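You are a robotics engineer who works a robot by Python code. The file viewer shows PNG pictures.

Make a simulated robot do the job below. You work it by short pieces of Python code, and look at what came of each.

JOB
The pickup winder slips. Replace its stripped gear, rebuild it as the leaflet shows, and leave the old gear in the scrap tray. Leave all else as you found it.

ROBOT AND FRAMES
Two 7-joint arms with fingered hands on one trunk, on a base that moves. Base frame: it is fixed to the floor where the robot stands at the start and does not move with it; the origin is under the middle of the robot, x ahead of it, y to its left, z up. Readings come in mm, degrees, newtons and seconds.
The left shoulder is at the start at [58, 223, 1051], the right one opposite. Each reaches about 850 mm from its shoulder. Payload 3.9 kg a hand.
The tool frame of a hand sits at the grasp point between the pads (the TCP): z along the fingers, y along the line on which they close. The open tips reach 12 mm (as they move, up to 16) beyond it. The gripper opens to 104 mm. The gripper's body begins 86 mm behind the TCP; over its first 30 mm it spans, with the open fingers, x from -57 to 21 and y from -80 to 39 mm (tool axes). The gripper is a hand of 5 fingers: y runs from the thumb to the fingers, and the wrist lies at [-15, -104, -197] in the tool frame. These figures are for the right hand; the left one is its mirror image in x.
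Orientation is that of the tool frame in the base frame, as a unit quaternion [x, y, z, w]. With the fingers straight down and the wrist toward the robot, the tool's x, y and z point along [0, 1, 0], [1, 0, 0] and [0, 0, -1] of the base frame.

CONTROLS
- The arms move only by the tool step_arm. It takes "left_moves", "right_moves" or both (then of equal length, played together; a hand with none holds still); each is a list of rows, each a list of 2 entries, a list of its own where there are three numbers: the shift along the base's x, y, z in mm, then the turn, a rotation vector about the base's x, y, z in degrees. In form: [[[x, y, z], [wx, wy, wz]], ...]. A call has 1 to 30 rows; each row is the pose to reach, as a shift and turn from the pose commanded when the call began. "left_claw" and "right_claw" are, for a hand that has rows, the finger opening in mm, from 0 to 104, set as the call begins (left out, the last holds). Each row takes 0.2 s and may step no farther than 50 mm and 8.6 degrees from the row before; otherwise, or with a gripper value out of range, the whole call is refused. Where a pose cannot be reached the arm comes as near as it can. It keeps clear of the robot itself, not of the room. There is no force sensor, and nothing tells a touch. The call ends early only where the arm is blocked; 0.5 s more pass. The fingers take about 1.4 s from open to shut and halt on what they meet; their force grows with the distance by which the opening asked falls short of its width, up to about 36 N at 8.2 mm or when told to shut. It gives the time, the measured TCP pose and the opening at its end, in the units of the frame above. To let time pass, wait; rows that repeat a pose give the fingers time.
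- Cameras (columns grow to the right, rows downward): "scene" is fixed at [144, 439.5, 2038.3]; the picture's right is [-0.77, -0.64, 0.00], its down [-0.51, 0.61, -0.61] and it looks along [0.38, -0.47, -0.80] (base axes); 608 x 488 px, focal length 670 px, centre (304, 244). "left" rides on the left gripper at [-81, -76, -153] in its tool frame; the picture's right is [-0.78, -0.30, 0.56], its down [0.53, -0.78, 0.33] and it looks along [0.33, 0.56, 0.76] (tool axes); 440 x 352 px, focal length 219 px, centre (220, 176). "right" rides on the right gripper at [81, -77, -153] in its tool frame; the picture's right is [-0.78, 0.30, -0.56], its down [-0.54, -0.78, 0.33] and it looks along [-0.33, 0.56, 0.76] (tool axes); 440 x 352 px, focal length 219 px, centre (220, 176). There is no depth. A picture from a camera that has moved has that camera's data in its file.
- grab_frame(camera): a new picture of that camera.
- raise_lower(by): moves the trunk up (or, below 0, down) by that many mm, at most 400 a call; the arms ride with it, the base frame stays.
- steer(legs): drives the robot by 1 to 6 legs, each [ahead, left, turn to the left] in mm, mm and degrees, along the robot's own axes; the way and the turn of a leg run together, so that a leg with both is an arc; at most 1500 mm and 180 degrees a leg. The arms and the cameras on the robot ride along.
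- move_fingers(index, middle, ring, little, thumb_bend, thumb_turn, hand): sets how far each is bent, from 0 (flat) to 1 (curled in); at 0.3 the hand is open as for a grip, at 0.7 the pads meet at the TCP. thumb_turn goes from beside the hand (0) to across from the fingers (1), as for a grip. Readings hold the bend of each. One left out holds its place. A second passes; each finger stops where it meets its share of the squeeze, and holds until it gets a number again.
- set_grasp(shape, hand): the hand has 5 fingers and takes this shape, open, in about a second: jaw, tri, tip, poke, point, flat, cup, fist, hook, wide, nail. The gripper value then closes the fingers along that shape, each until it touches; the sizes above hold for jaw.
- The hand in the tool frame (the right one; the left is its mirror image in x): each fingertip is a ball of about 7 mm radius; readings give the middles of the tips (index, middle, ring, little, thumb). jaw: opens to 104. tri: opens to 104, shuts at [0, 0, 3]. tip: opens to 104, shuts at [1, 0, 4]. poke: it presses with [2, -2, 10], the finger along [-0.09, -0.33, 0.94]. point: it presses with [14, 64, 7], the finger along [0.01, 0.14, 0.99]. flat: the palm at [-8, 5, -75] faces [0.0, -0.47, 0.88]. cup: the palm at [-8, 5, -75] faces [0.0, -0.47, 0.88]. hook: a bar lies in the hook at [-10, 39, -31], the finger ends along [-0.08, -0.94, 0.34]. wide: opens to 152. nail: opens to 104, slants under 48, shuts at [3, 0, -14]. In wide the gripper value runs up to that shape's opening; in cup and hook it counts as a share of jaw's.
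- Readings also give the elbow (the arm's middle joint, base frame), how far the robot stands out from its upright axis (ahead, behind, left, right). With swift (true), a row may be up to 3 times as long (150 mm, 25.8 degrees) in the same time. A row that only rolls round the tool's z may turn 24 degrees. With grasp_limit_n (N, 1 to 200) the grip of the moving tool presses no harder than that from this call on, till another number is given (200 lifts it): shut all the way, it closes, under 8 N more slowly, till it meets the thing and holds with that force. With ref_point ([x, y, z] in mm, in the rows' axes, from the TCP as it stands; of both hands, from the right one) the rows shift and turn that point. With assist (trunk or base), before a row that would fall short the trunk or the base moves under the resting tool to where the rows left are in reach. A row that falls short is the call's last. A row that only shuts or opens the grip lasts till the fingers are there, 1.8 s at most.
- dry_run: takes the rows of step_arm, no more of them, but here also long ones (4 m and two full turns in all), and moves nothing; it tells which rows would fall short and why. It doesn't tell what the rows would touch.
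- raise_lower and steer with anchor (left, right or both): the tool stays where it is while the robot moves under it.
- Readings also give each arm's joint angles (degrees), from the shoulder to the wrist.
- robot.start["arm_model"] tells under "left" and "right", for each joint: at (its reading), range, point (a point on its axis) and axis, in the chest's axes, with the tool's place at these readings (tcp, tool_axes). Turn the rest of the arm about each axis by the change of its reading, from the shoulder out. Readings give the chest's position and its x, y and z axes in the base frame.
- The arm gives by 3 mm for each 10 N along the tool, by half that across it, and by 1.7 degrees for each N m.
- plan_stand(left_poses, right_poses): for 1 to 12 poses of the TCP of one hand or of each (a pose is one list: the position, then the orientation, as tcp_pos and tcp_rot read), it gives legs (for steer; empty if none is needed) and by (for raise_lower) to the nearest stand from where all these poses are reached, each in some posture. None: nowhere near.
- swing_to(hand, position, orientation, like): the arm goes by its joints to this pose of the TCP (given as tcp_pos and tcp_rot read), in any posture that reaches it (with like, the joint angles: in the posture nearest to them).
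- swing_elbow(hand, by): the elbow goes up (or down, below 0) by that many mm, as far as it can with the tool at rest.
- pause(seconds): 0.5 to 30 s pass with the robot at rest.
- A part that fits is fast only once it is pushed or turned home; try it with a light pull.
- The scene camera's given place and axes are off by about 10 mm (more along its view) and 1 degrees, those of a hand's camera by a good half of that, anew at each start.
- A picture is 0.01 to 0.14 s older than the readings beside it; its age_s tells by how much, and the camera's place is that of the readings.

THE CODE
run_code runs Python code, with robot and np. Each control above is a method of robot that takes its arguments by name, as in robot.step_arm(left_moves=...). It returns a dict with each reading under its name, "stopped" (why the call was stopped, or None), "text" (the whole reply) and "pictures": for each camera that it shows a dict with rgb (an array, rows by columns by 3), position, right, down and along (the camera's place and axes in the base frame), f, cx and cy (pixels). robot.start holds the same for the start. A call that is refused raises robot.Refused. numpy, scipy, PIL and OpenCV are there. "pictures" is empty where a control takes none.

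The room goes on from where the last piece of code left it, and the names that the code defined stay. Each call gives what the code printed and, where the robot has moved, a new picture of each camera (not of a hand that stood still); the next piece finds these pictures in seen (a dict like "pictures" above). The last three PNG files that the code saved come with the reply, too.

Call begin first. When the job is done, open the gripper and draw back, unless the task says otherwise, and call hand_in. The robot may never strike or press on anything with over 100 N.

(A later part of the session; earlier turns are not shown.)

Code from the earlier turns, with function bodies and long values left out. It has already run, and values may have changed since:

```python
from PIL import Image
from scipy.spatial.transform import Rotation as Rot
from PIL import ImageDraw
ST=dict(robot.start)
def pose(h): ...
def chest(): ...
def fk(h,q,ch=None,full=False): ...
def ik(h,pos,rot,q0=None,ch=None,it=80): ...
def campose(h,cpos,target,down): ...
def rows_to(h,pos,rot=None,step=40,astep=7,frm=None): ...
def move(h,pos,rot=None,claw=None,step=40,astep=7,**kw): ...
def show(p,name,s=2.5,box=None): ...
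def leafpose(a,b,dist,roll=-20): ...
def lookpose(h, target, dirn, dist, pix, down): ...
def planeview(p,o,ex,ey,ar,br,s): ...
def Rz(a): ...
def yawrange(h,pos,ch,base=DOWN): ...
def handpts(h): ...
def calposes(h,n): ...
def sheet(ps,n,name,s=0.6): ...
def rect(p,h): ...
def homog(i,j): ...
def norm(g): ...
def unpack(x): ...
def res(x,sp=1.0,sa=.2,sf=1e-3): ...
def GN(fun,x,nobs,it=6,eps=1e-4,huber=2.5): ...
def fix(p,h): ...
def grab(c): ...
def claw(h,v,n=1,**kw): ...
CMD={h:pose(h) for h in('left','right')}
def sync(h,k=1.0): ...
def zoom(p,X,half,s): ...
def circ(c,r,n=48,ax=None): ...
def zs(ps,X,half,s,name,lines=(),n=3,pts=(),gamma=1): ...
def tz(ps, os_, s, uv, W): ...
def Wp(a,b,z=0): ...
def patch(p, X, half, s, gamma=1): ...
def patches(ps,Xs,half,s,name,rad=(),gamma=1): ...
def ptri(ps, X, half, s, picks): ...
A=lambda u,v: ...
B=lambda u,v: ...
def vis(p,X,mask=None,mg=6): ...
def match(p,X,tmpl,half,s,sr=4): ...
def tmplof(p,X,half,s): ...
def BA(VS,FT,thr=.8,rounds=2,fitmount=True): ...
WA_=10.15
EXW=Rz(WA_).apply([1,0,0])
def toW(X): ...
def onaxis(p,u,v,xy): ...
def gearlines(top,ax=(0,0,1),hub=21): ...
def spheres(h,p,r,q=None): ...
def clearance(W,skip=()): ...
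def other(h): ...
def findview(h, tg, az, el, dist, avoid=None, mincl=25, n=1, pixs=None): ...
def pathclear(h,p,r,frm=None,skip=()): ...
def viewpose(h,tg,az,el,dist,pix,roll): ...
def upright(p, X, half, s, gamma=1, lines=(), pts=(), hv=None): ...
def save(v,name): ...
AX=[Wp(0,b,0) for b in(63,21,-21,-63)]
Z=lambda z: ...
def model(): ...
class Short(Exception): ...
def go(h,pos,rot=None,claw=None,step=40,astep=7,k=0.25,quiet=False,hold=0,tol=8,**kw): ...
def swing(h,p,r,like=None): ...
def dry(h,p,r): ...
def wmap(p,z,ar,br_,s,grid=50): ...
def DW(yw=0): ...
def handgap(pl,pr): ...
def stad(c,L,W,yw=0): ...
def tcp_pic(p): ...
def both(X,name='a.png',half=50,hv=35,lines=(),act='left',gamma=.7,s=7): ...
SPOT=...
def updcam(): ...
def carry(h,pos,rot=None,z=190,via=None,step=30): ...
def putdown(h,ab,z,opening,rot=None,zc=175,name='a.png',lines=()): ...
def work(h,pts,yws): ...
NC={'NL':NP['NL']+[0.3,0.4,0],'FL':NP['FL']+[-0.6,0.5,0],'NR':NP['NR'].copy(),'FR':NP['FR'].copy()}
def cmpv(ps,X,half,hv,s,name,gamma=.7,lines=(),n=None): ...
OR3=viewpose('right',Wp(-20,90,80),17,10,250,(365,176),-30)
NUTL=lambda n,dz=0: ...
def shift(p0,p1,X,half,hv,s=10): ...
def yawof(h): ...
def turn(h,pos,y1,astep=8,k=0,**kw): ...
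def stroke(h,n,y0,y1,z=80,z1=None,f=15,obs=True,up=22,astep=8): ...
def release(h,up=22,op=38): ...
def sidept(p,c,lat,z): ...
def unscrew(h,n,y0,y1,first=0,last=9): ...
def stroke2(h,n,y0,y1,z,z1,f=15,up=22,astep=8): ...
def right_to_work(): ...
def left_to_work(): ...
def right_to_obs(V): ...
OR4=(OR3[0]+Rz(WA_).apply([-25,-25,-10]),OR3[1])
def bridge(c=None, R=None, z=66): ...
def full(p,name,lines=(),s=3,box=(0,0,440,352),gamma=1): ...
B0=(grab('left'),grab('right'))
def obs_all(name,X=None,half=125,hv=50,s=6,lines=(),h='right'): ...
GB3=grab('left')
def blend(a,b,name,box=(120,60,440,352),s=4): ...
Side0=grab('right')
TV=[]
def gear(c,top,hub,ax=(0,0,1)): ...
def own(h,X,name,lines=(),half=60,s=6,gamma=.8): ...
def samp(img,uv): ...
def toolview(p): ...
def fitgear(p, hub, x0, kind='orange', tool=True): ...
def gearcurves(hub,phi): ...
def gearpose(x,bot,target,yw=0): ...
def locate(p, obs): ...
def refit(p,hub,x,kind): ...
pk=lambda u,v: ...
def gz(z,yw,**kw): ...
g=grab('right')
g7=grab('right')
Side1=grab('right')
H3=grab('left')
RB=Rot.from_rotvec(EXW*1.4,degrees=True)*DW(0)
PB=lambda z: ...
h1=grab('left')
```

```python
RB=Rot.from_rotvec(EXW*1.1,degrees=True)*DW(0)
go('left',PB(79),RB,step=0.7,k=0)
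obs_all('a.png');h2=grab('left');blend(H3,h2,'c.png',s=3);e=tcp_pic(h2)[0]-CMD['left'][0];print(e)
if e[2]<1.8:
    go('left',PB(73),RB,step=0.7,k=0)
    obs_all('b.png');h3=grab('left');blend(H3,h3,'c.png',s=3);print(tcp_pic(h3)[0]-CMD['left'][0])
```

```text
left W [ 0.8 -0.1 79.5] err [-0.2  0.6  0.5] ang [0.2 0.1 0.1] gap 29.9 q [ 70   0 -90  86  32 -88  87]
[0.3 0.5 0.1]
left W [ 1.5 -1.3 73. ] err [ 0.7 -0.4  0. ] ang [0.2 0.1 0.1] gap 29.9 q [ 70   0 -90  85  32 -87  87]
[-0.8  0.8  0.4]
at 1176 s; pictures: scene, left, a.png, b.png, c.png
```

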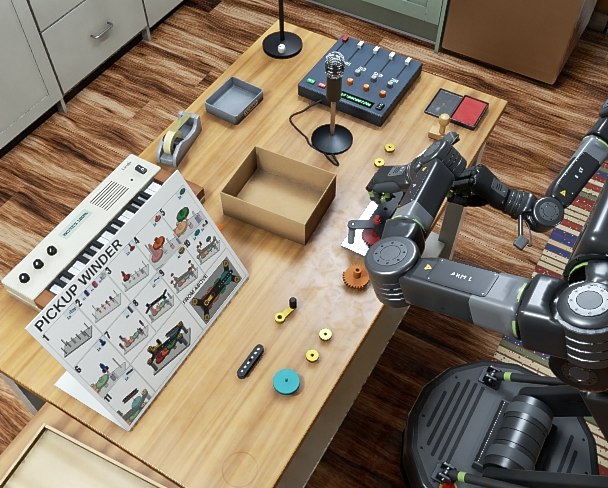

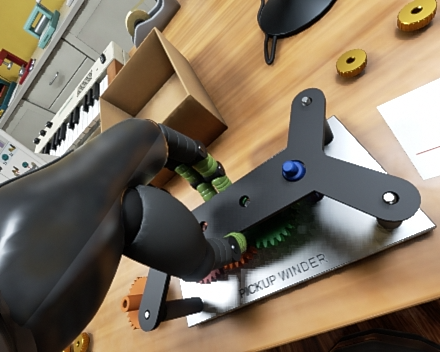

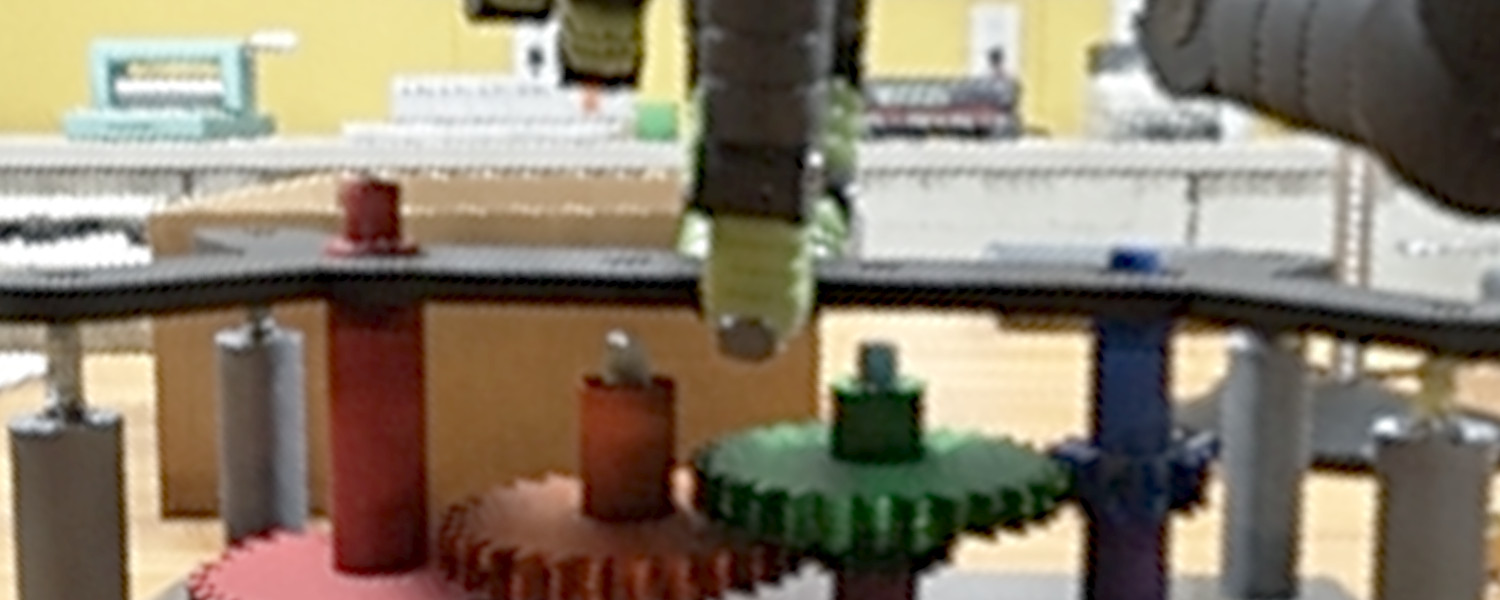

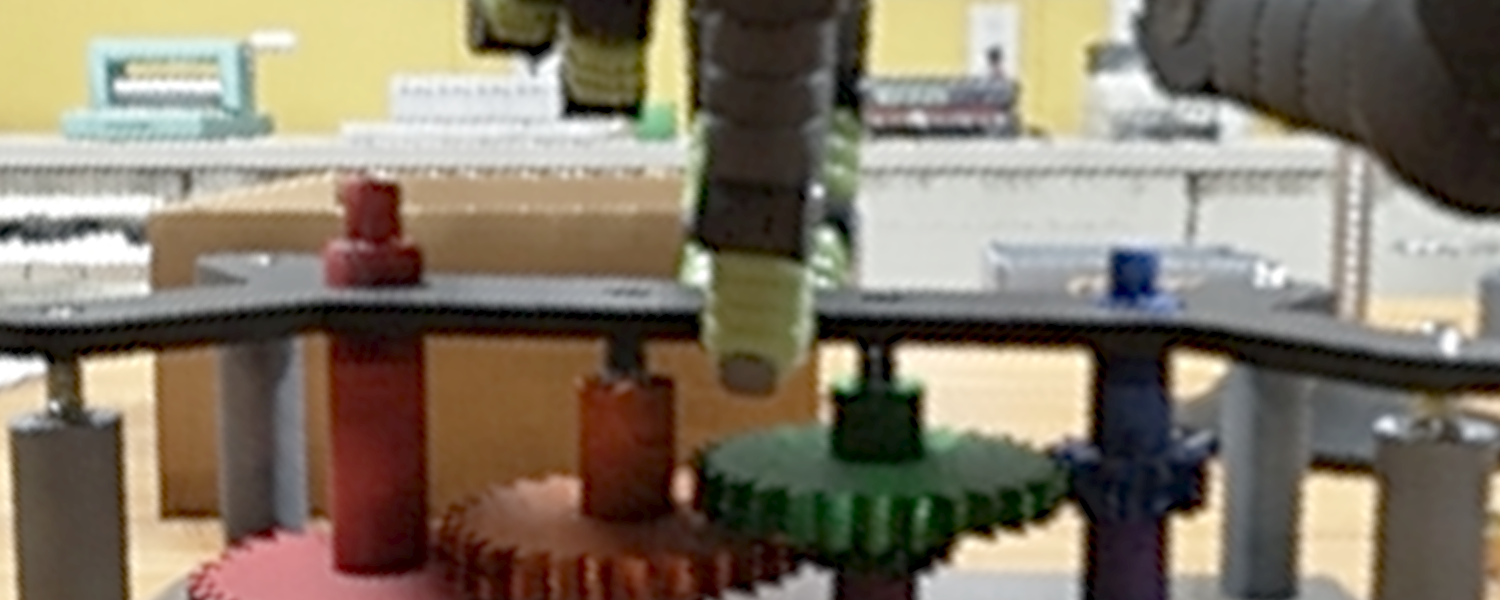

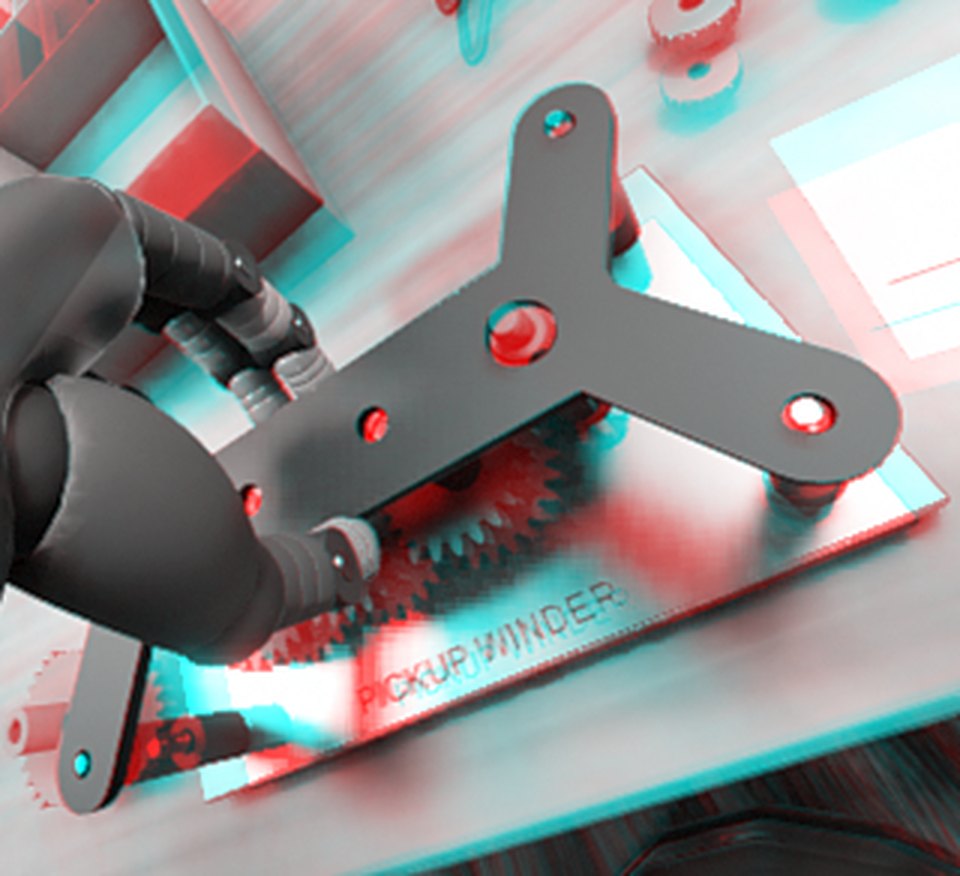

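```python
RB=Rot.from_rotvec(EXW*0.2,degrees=True)*DW(0)
go('left',PB(71),RB,step=0.7,k=0)
go('left',PB(65.3),RB,step=0.7,k=0)
obs_all('a.png')
claw('left',54,2)
go('left',Wp(0,0,100),DW(0),step=8)
B1=(grab('left'),grab('right'))
sheet([upright(p,Wp(0,0,60),125,6,gamma=.6,hv=40)['rgb'] for p in(B0[1],B1[1])],1,'b.png',1);blend(B0[0],B1[0],'c.png',s=3)
```

```text
left W [ 1.7  0.1 71.5] err [0.7 1.  0.5] ang [ 0.1  0.2 -0.2] gap 29.9 q [ 69   0 -90  86  31 -86  88]
left W [ 0.3 -1.8 67.7] err [-0.4 -1.1  2.4] ang [ 0.1 -0.  -0.1] gap 30.6 q [ 69   0 -90  85  31 -86  88]
left W [ 0.6 -0.4 99.2] err [ 0.7 -0.3 -0.8] ang [0.3 0.  0.1] gap 53.8 q [ 72   1 -88  88  34 -89  88]
at 1182 s; pictures: scene, left, a.png, b.png, c.png
```

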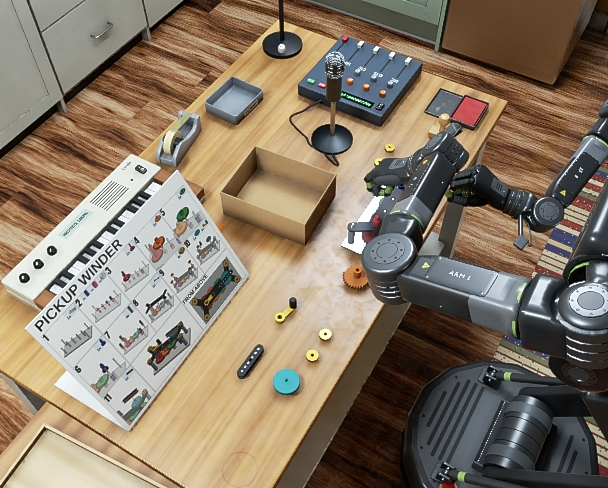

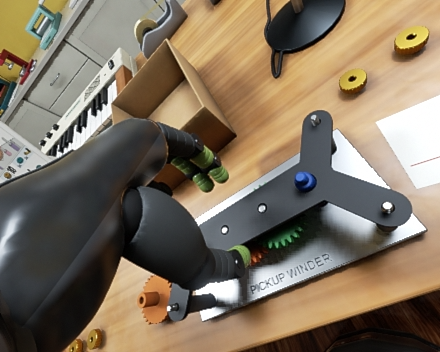

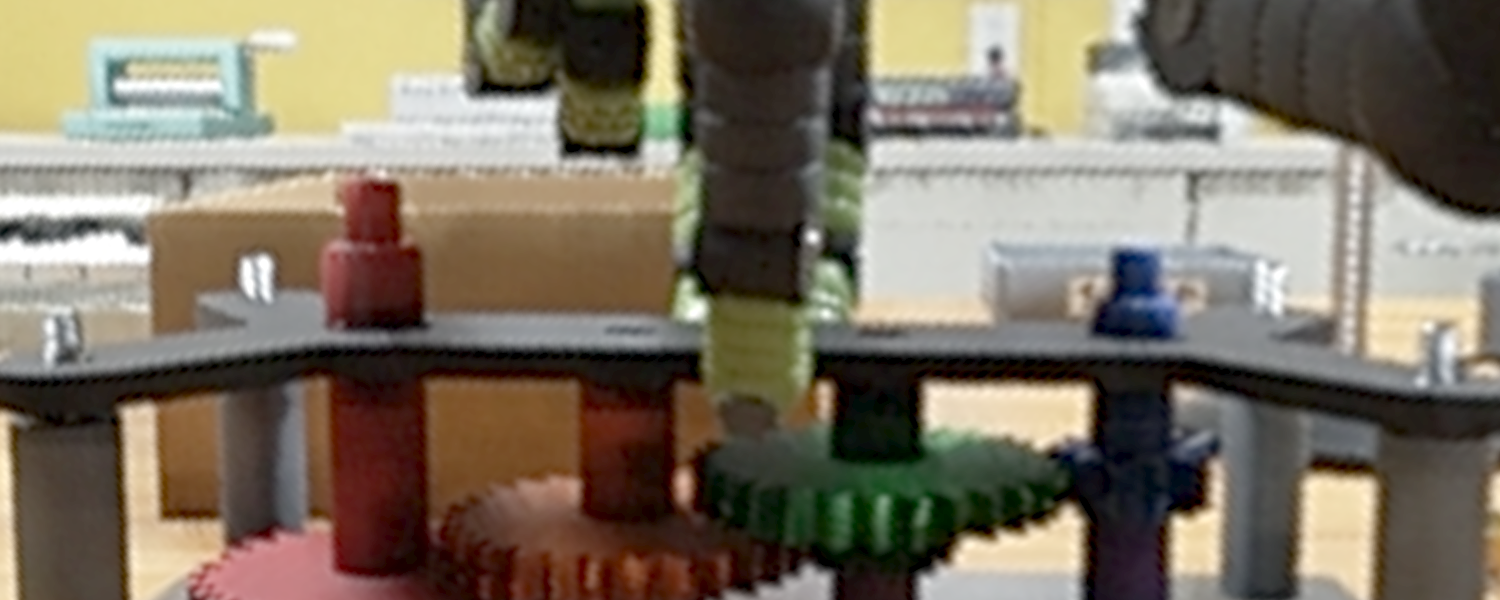

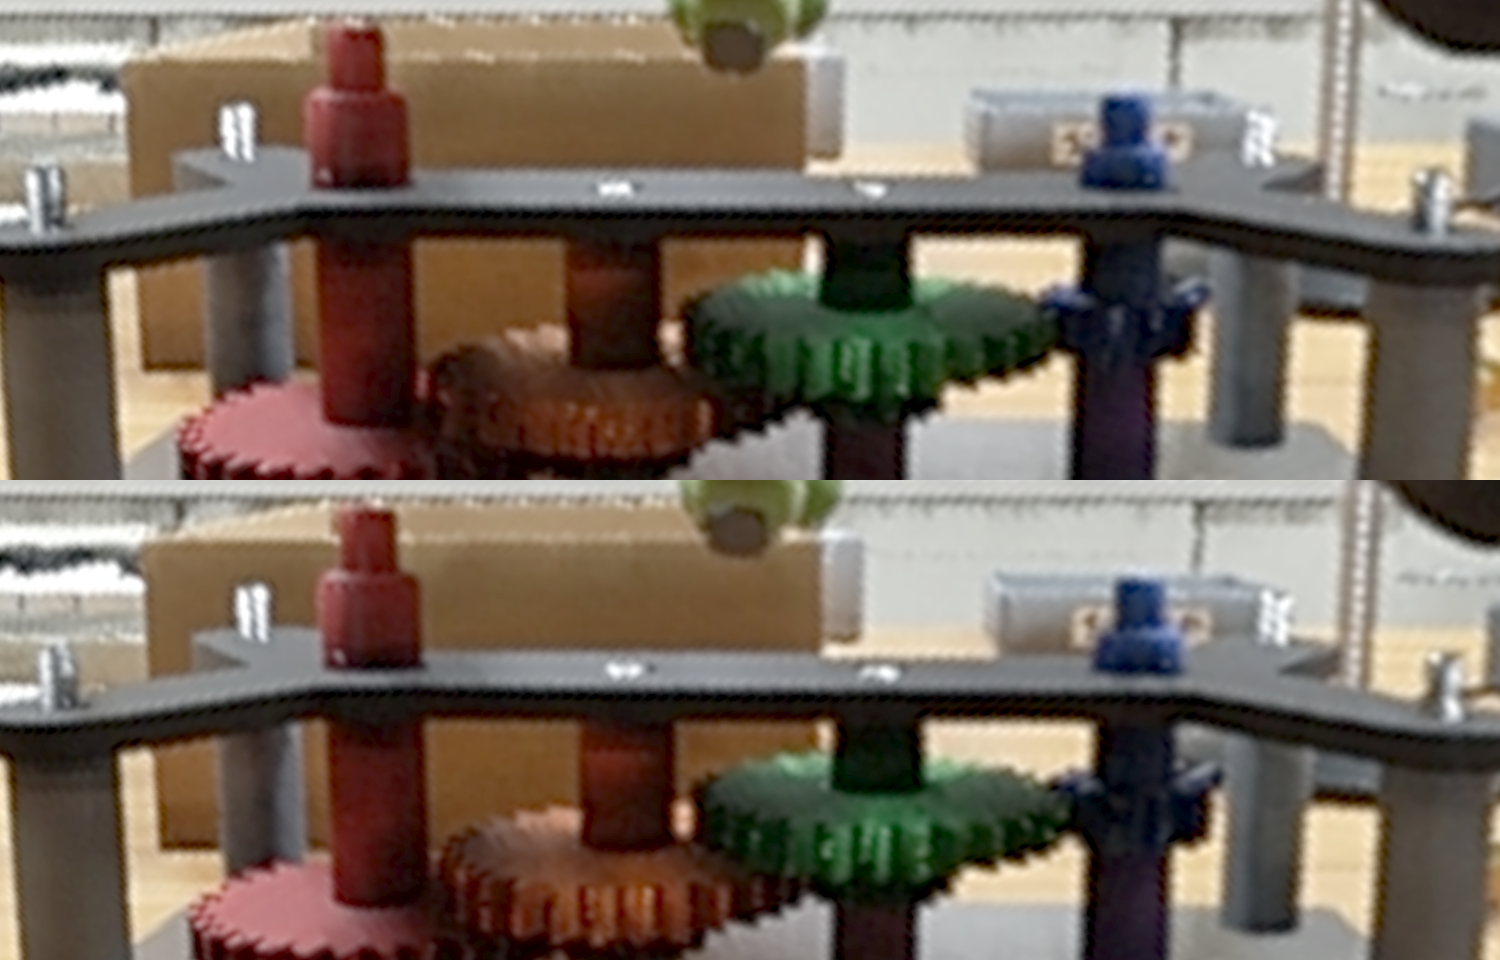

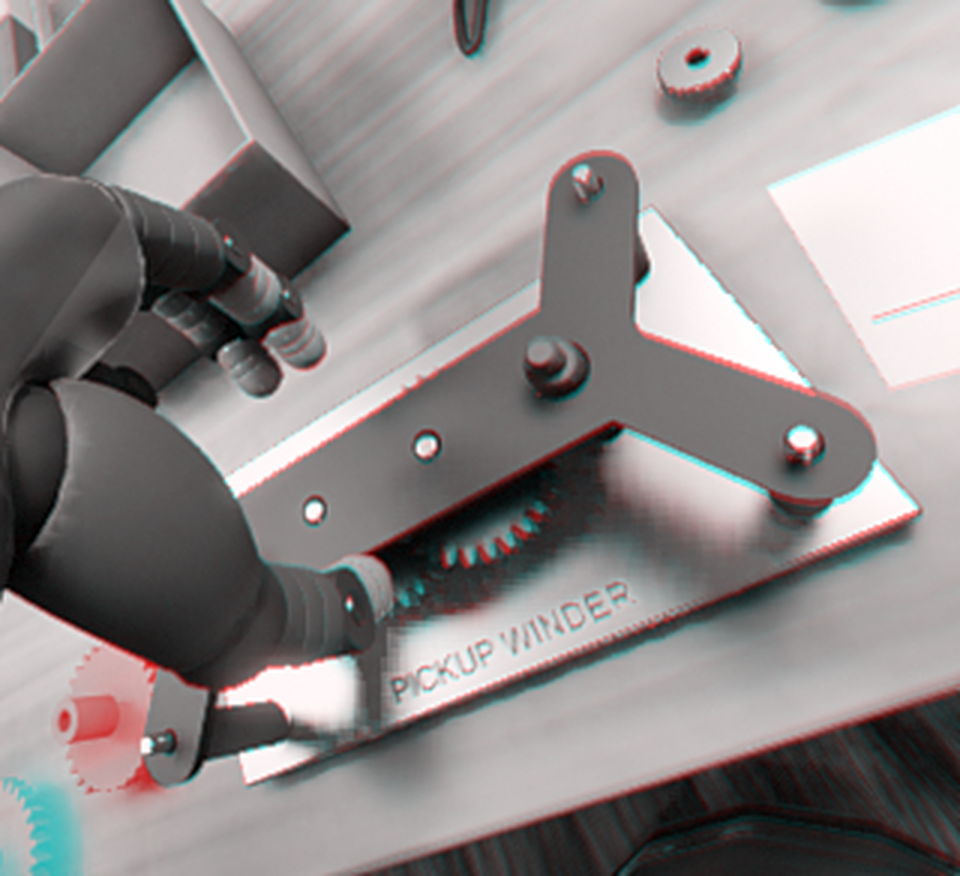

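```python
go('left',Wp(0,0,150),quiet=True)
go('left',Wp(*SPOT['NL'],150),claw=38,quiet=True)
go('right',*OR3,step=15)
def ortho_pick(h,ab,z,name,rad,half=22,s=14):
    p=grab(h);tv=toolview(p);cp,cr=CMD[h]
    # average of picture pose and commanded pose
    tp,tr=tcp_pic(p);q={**p,'position':p['position']+0.5*(cp-tp)}
    im=Image.fromarray(wmap(q,z,(ab[0]-half,ab[0]+half),(ab[1]-half,ab[1]+half),s,5));d=ImageDraw.Draw(im);c=half*s
    for r in rad: d.ellipse([c-r*s,c-r*s,c+r*s,c+r*s],outline='magenta')
    im.save(name);return q
go('left',Wp(*SPOT['NL'],48),step=20)
q=ortho_pick('left',SPOT['NL'],13.2,'a.png',[13.1,3.3])
```

```text
right W [-74.7 -40.2 117.2] err [-0.4 -2.4 -0. ] ang [ 0.  -0.1 -0.4] gap 0.0 q [ 25  53 -85 124 -76 -74 111]
left W [-24.8 339.1  48.4] err [ 0.3 -0.9  0.4] ang [-0.   0.1 -0.1] gap 36.3 q [ 61  59 -86 118  29 -64  74]
at 1189 s; pictures: scene, right, left, a.png
```

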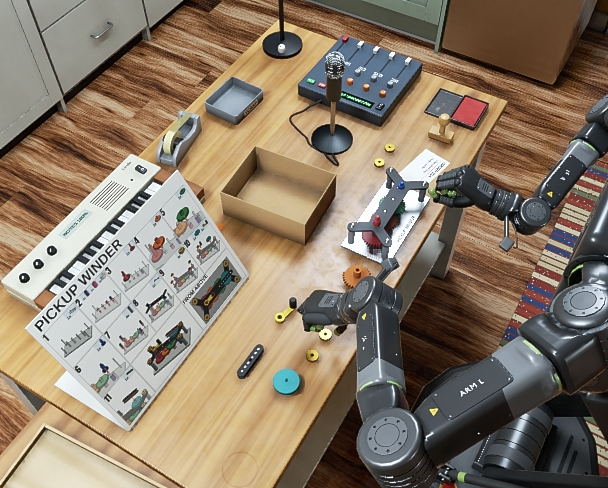

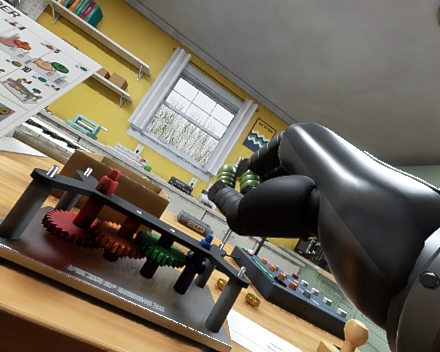

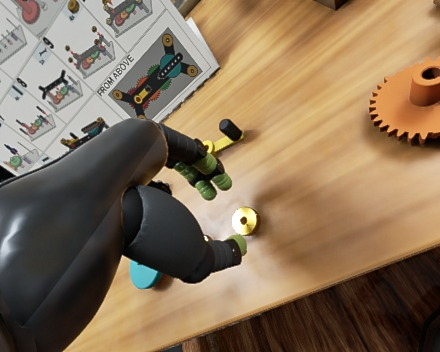

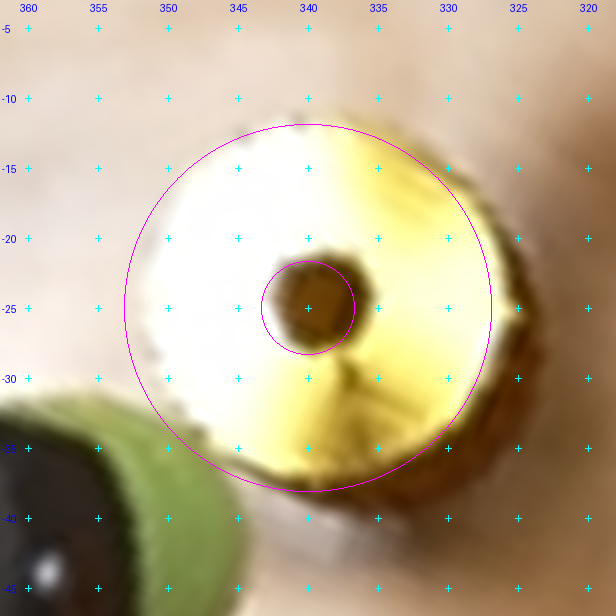

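```python
def toolmap(p,z,half=20,s=14,rad=(),c=(0,0)):
    # top view in the tool frame at tool height z: up=+y, left=+x
    v=toolview(p);im=Image.fromarray(planeview(v,np.array([0,0,z],float),np.array([-1.,0,0]),np.array([0,1.,0]),(-half,half),(-half,half),s));d=ImageDraw.Draw(im)
    for t in range(-half+half%5,half,5):
        d.text(((half-t)*s-4,2),str(t),fill='blue');d.text((2,(half-t)*s-5),str(t),fill='blue')
        for u in range(-half+half%5,half,5): d.point([((half-t)*s+i,(half-u)*s) for i in range(-2,3)]+[((half-t)*s,(half-u)*s+i) for i in range(-2,3)],fill='cyan')
    cx,cy=(half-c[0])*s,(half-c[1])*s
    for r in rad: d.ellipse([cx-r*s,cy-r*s,cx+r*s,cy+r*s],outline='magenta')
    return np.array(im)
def pair(h,X,ztool,name,rad=(13.1,3.5),lines=(),half=20,hv=20,s=14,c=(0,0),oh=None):
    a=grab(h);o=grab(other(h))
    Image.fromarray(np.hstack([toolmap(a,ztool,hv,s,rad,c),upright(o,X,oh or half,s,gamma=.65,hv=hv,lines=lines)['rgb']])).save(name)
    print(name,'cmd',toW(CMD[h][0]),'pic-cmd',Rz(-WA_).apply(tcp_pic(a)[0]-CMD[h][0]),'gap',ST[h+'_finger_gap'],[ST[h+'_fingertips'][i][1] for i in(0,1,4)]);return a,o
def picknut(h,ab):
    go(h,Wp(ab[0]-0.8,ab[1],13.2),step=6,quiet=True)
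    claw(h,26,2,grasp_limit_n=25);claw(h,18,3)
    go(h,CMD[h][0]+Z(15),step=3,k=0,quiet=True);print(ST[h+'_finger_gap'],ST[h+'_fingertips'])
    assert ST[h+'_finger_gap']>17
picknut('left',(-24.5,339))
go('left',Wp(-25,339,120),step=15,quiet=True)
go('left',NC['NL']+Z(120),step=20,quiet=True)
turn('left',NC['NL']+Z(110),60,k=.25)
go('left',NC['NL']+Z(99),step=4);go('left',NC['NL']+Z(93),step=2)
stud=lambda n:[np.array([NC[n]+Z(60),NC[n]+Z(100)])]
N1_=pair('left',NC['NL']+Z(83),0,'a.png',lines=stud('NL'))
```

```text
20.1 [[-9.3, 16.6, 4.1], [9.4, 15.4, 3.2], [25.8, -4.3, -64.8], [36.7, -4.5, -70.3], [-0.4, -17.3, 3.1]]
left W [-43.6  98.8  99.1] err [-1.   0.3  0.1] ang [ 0.1 -0.  -0.1] gap 20.1 q [  84    0 -102   89   64 -110  150]
left W [-43.6  97.3  92.8] err [-0.8 -1.2 -0.2] ang [ 0.1 -0.  -0.2] gap 20.1 q [  85   -1 -105   88   66 -108  151]
a.png cmd [-42.9  98.1  93. ] pic-cmd [-0.7 -0.2 -0.5] gap 20.1 [16.6, 17.1, -17.3]
at 1204 s; pictures: scene, left, a.png
```

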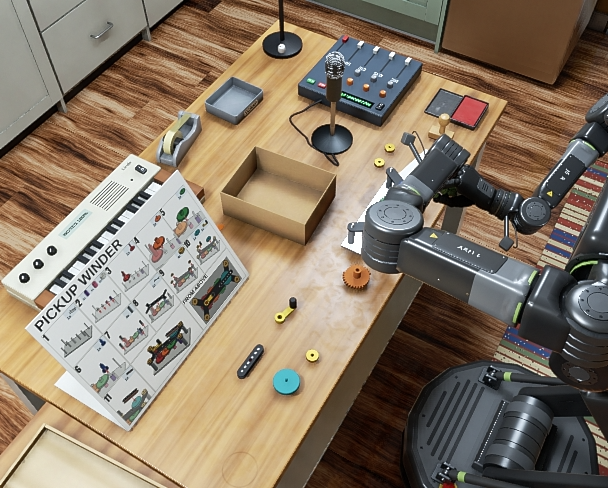

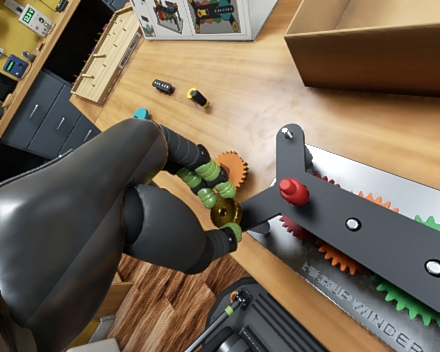

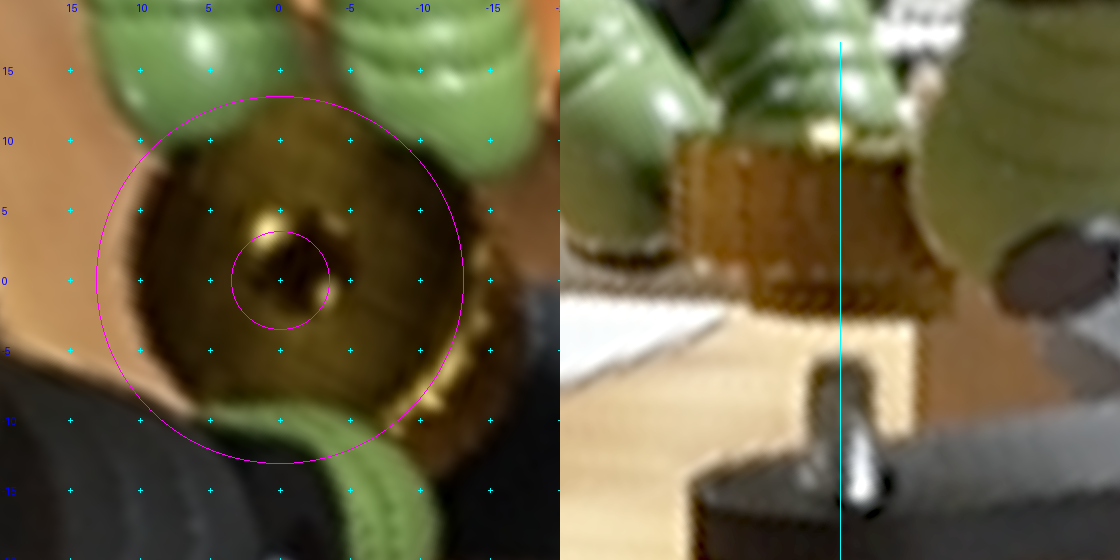

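```python
def shiftW(h,da,db,dz=0,**kw): return go(h,CMD[h][0]+Rz(WA_).apply([da,db,dz]),k=0,quiet=True,**kw)
shiftW('left',-0.6,0.35,-1,step=1)
shiftW('left',0,0,-5,step=0.7)
pair('left',NC['NL']+Z(80),0,'a.png',lines=stud('NL'))
shiftW('left',0,0,-4.5,step=0.7)
pair('left',NC['NL']+Z(80),0,'b.png',lines=stud('NL'));
```

```text
a.png cmd [-43.5  98.4  87. ] pic-cmd [-0.  -2.4  0.1] gap 20.1 [16.6, 17.1, -17.3]
b.png cmd [-43.5  98.4  82.5] pic-cmd [ 0.4 -1.1  1.7] gap 19.9 [16.6, 17.5, -16.4]
at 1209 s; pictures: scene, left, a.png, b.png
```

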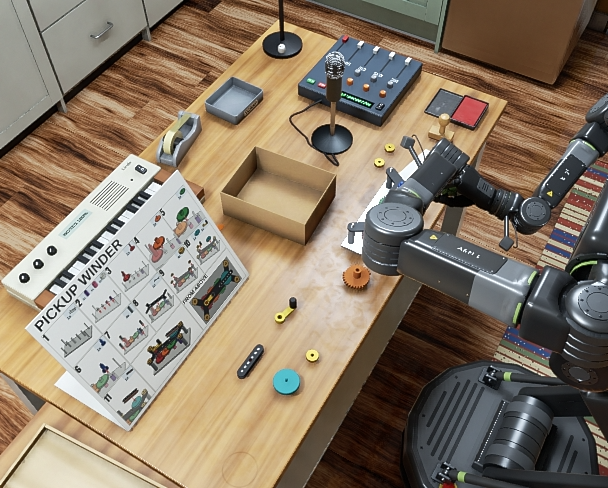

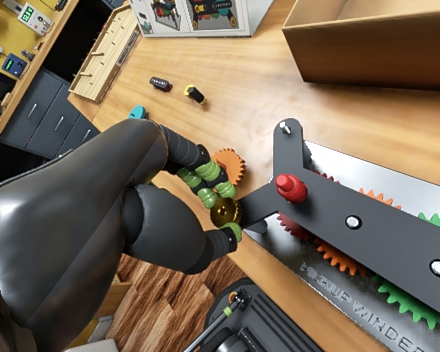

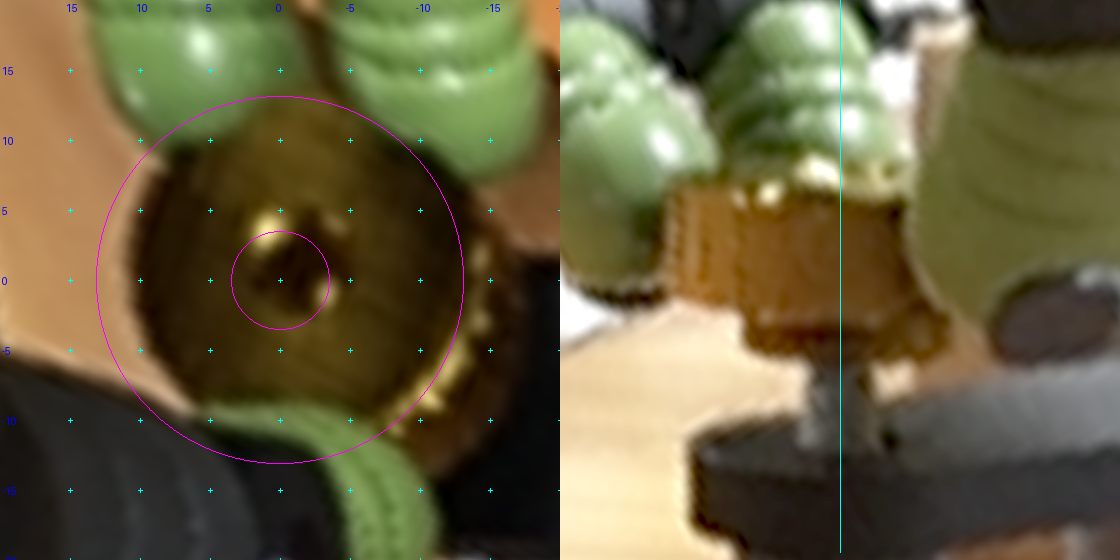

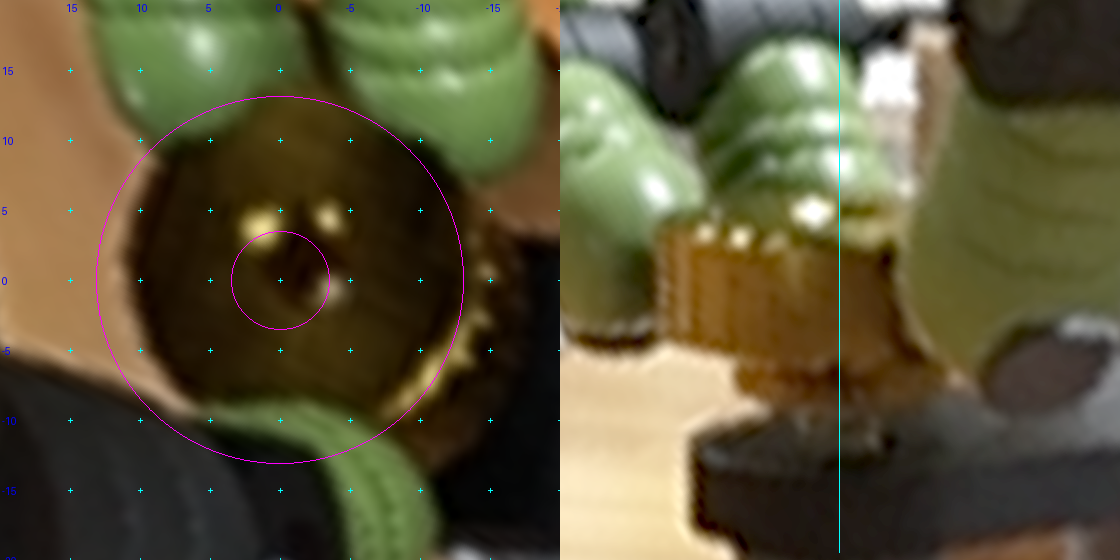

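```python
turn('left',NC['NL']+Z(82),-120,astep=7)
T=[release('left')]
def tstroke(h,n,y0,y1,z,f=15,astep=8):
    stroke2(h,n,y0,y1,z,z-0.5,f=f,astep=astep)
    e=(pose(h)[1]*CMD[h][1].inv()).as_rotvec(degrees=True)[2];print('gap',ST[h+'_finger_gap'],'yaw lag',round(e,1),pose(h)[0]-CMD[h][0],end=' ')
    return release(h)
def sink(a,b,n,z,ref):
    s=shift(a,b,NC[n]+Z(z),15,6);r=shift(a,b,ref,14,10);return round(s[1]-r[1],2),s[2],r[2]
for i in range(2):
    T.append(tstroke('left','NL',60,-120,82.0-0.5*i));print(sink(T[0],T[-1],'NL',79,NC['NL']+Z(52)))
cmpv(T,NC['NL']+Z(74),18,18,10,'a.png',lines=NUTL('NL'))
```

```text
gap 17.8 yaw lag -0.1 [-0.   0.1  0.6] (np.float64(-0.5), 0.94, 1.0)
gap 15.4 yaw lag 0.0 [-1.9  0.7 -0.6] (np.float64(-1.0), 0.91, 1.0)
at 1248 s; pictures: scene, left, a.png
```

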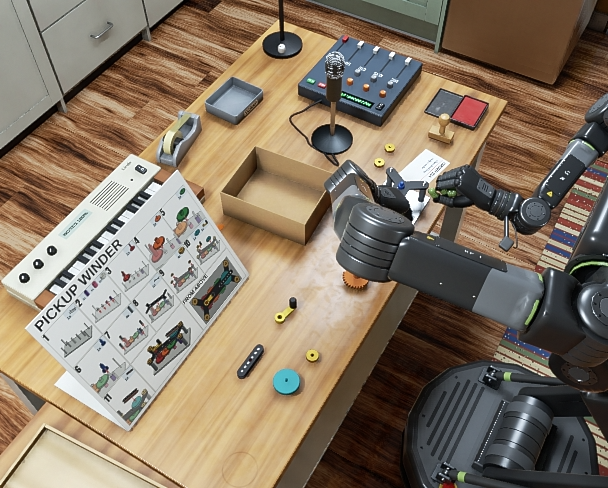

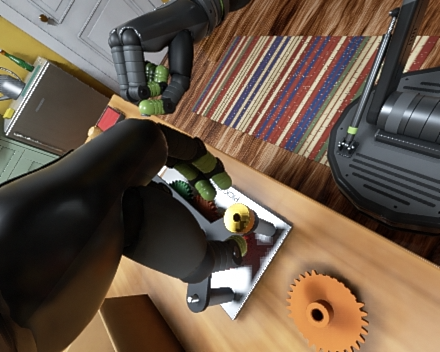

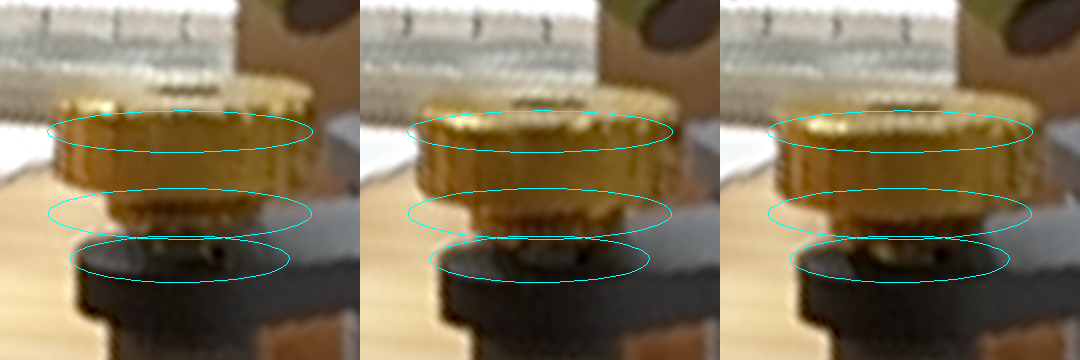

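```python
import inspect
for z in (81,80.7,80.4):
    T.append(tstroke('left','NL',60,-120,z))
    print(sink(T[0],T[-1],'NL',79,NC['NL']+Z(52)))
Image.fromarray(np.hstack([upright(t,NC['NL']+Z(72),20,10,gamma=.65,hv=20)['rgb'] for t in (T[0],T[2],T[-1])])).save('a.png')
```

```text
gap 18.5 yaw lag -0.2 [-0.3  2.1 -0.2] (np.float64(-1.5), 0.88, 1.0)
gap 15.7 yaw lag -0.2 [-0.5  1.2  1.1] (np.float64(-2.1), 0.8, 1.0)
gap 17.1 yaw lag -0.1 [0.6 0.9 1.1] (np.float64(-2.4), 0.8, 1.0)
at 1295 s; pictures: scene, a.png
```

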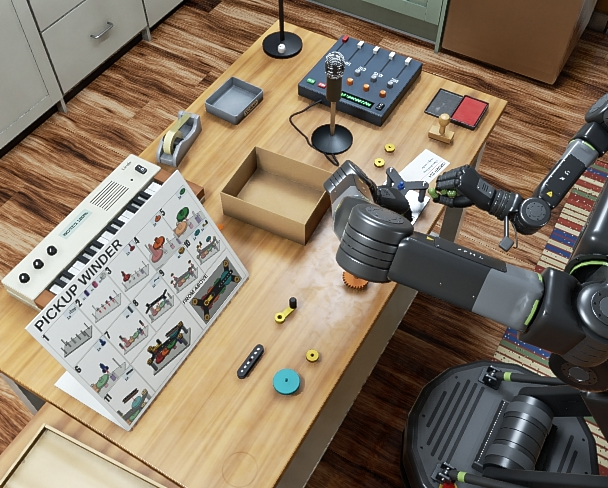

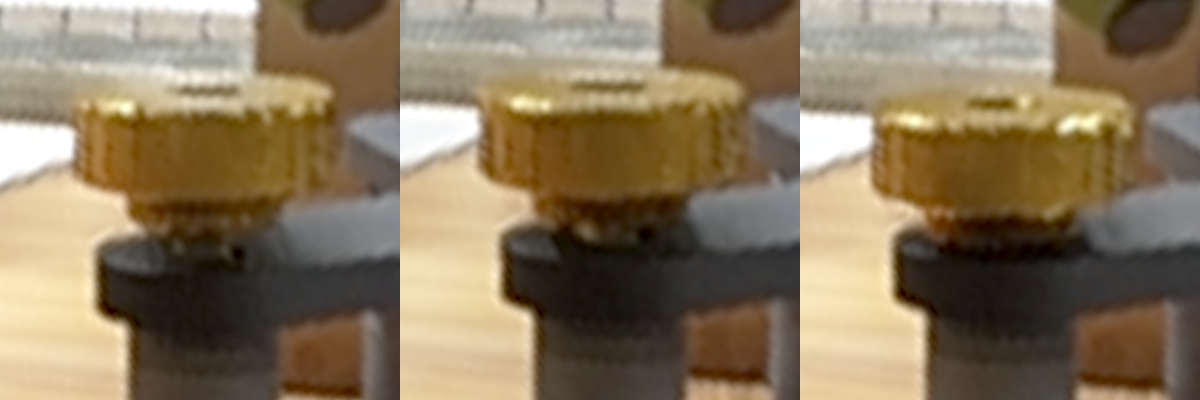

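```python
for z in (80.5,80.5):
    T.append(tstroke('left','NL',60,-120,z))
    print(sink(T[0],T[-1],'NL',79,NC['NL']+Z(52)))
Image.fromarray(np.hstack([upright(t,NC['NL']+Z(72),20,10,gamma=.55,hv=20)['rgb'] for t in (T[-3],T[-2],T[-1])])).save('a.png')
```

```text
gap 16.4 yaw lag -0.2 [ 0.5  0.4 -0.6] (np.float64(-3.1), 0.78, 1.0)
gap 17.3 yaw lag -0.2 [0.7 1.4 1. ] (np.float64(-3.4), 0.78, 1.0)
at 1327 s; pictures: scene, a.png
```

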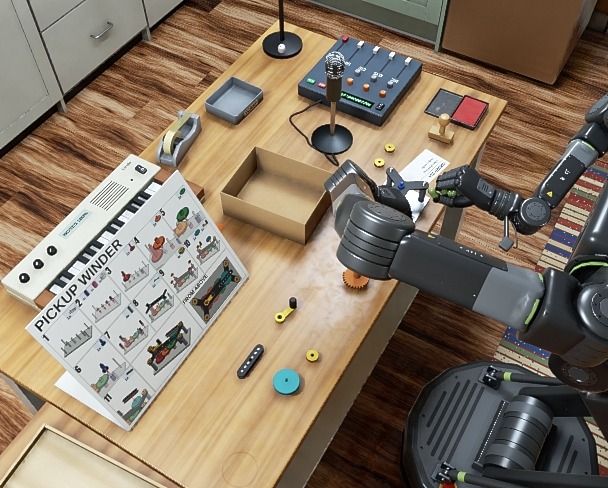

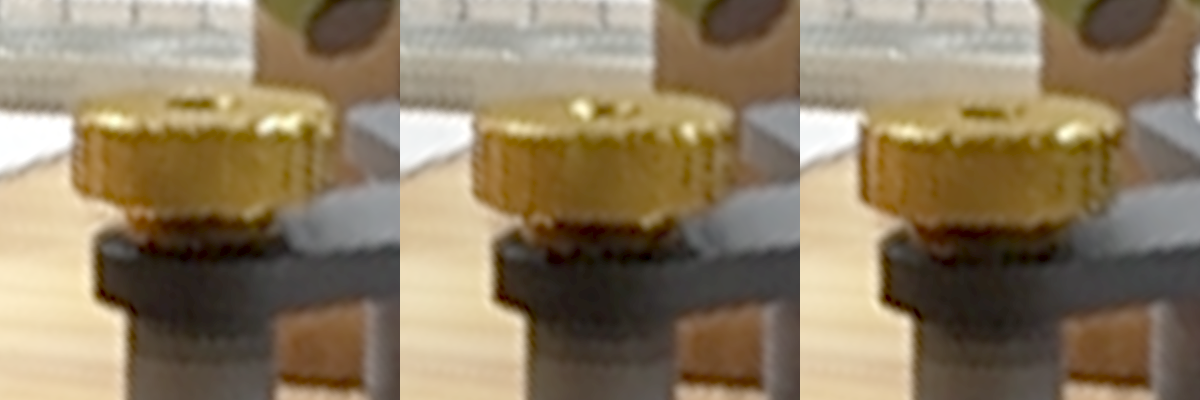

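```python
T.append(tstroke('left','NL',60,-120,80.5))
print(sink(T[0],T[-1],'NL',79,NC['NL']+Z(52)), sink(T[-2],T[-1],'NL',79,NC['NL']+Z(52)))
Image.fromarray(np.hstack([upright(t,NC['NL']+Z(72),20,10,gamma=.55,hv=20)['rgb'] for t in (T[-3],T[-2],T[-1])])).save('a.png')
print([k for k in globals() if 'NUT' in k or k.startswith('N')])
```

```text
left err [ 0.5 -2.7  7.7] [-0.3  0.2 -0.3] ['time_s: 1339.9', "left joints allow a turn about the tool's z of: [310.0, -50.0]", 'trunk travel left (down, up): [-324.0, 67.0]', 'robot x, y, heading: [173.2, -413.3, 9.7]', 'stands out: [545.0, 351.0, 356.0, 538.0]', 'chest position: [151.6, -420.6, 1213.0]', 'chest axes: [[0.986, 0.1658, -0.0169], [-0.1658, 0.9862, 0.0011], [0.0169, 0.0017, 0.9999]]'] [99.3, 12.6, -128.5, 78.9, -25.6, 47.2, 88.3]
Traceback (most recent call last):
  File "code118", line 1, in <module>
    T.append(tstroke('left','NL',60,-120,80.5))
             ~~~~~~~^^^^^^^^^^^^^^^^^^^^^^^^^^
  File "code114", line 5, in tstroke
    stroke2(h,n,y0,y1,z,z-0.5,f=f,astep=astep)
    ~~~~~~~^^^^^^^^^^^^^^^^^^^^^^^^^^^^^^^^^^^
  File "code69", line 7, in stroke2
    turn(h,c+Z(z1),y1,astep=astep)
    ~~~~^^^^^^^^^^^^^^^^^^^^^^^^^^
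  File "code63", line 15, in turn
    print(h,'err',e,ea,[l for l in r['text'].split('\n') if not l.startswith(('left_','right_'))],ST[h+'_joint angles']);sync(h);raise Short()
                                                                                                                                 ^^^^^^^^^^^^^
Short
at 1340 s; pictures: scene, left
```

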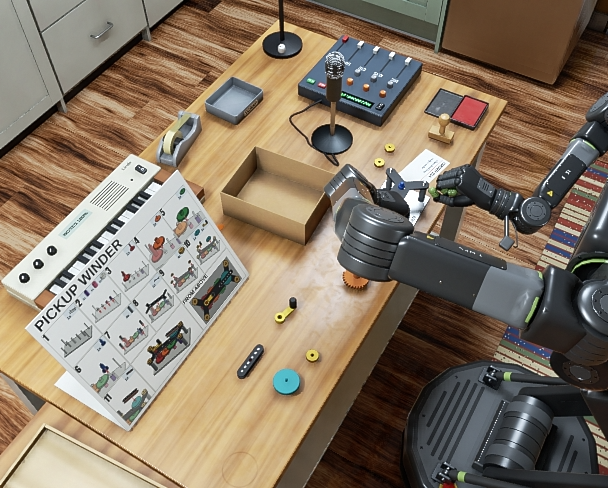

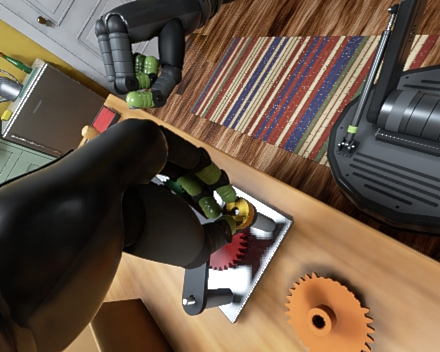

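```python
print(ST['left_finger_gap'],ST['left_fingertips'],toW(pose('left')[0]),toW(CMD['left'][0]))
o=grab('right')
Image.fromarray(np.hstack([upright(t,NC['NL']+Z(78),30,8,gamma=.55,hv=30)['rgb'] for t in (T[-1],o)])).save('a.png')
print(ST['text'] if 'text' in ST else list(ST))
```

```text
11.2 [[-8.8, 13.1, 4.1], [9.4, 8.3, 3.1], [24.7, -5.3, -60.1], [37.3, -6.8, -66.1], [1.8, -9.8, 0.4]] [-42.6  95.6  87.7] [-42.6  95.6  87.7]
time_s: 0.0
left_tcp_pos: [433.2, -61.4, 1046.9]
left_tcp_rot: [0.707, 0.707, 0.0, -0.001]
left_finger_gap: 103.6
left_shape: jaw
left_bend: [0.3, 0.3, 0.3, 0.3, 0.3, 0.97]
left_fingertips: [[-5.3, 58.1, 2.7], [10.8, 59.1, 4.2], [27.8, 59.7, 0.0], [43.3, 56.8, -18.9], [-0.1, -59.0, 2.1]]
left_joint angles: [111.8, 4.9, -65.6, 102.7, 68.4, -115.2, 87.6]
left_elbow: [378.0, 231.1, 1129.7]
right_tcp_pos: [365.2, -400.2, 1000.0]
right_tcp_rot: [0.708, 0.707, 0.0, 0.0]
right_finger_gap: 103.5
right_shape: jaw
right_bend: [0.3, 0.3, 0.3, 0.3, 0.3, 0.97]
right_fingertips: [[7.1, 56.9, 3.8], [-11.6, 59.2, 4.2], [-28.5, 58.8, 0.2], [-43.8, 57.5, -18.8], [-0.1, -59.1, 1.8]]
right_joint angles: [48.5, 120.2, -22.9, 127.7, 104.5, -56.6, 26.6]
right_elbow: [-26.6, -509.4, 1185.6]
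trunk travel left (down, up): [-175.0, 216.0]
robot x, y, heading: [3.4, -1.3, 0.1]
stands out: [509.0, 424.0, 297.0, 589.0]
chest position: [19.7, -2.9, 1055.6]
chest axes: [[0.9859, 0.0004, -0.1673], [0.0, 1.0, 0.0021], [0.1673, -0.0021, 0.9859]]
at 1340 s; pictures: a.png
```

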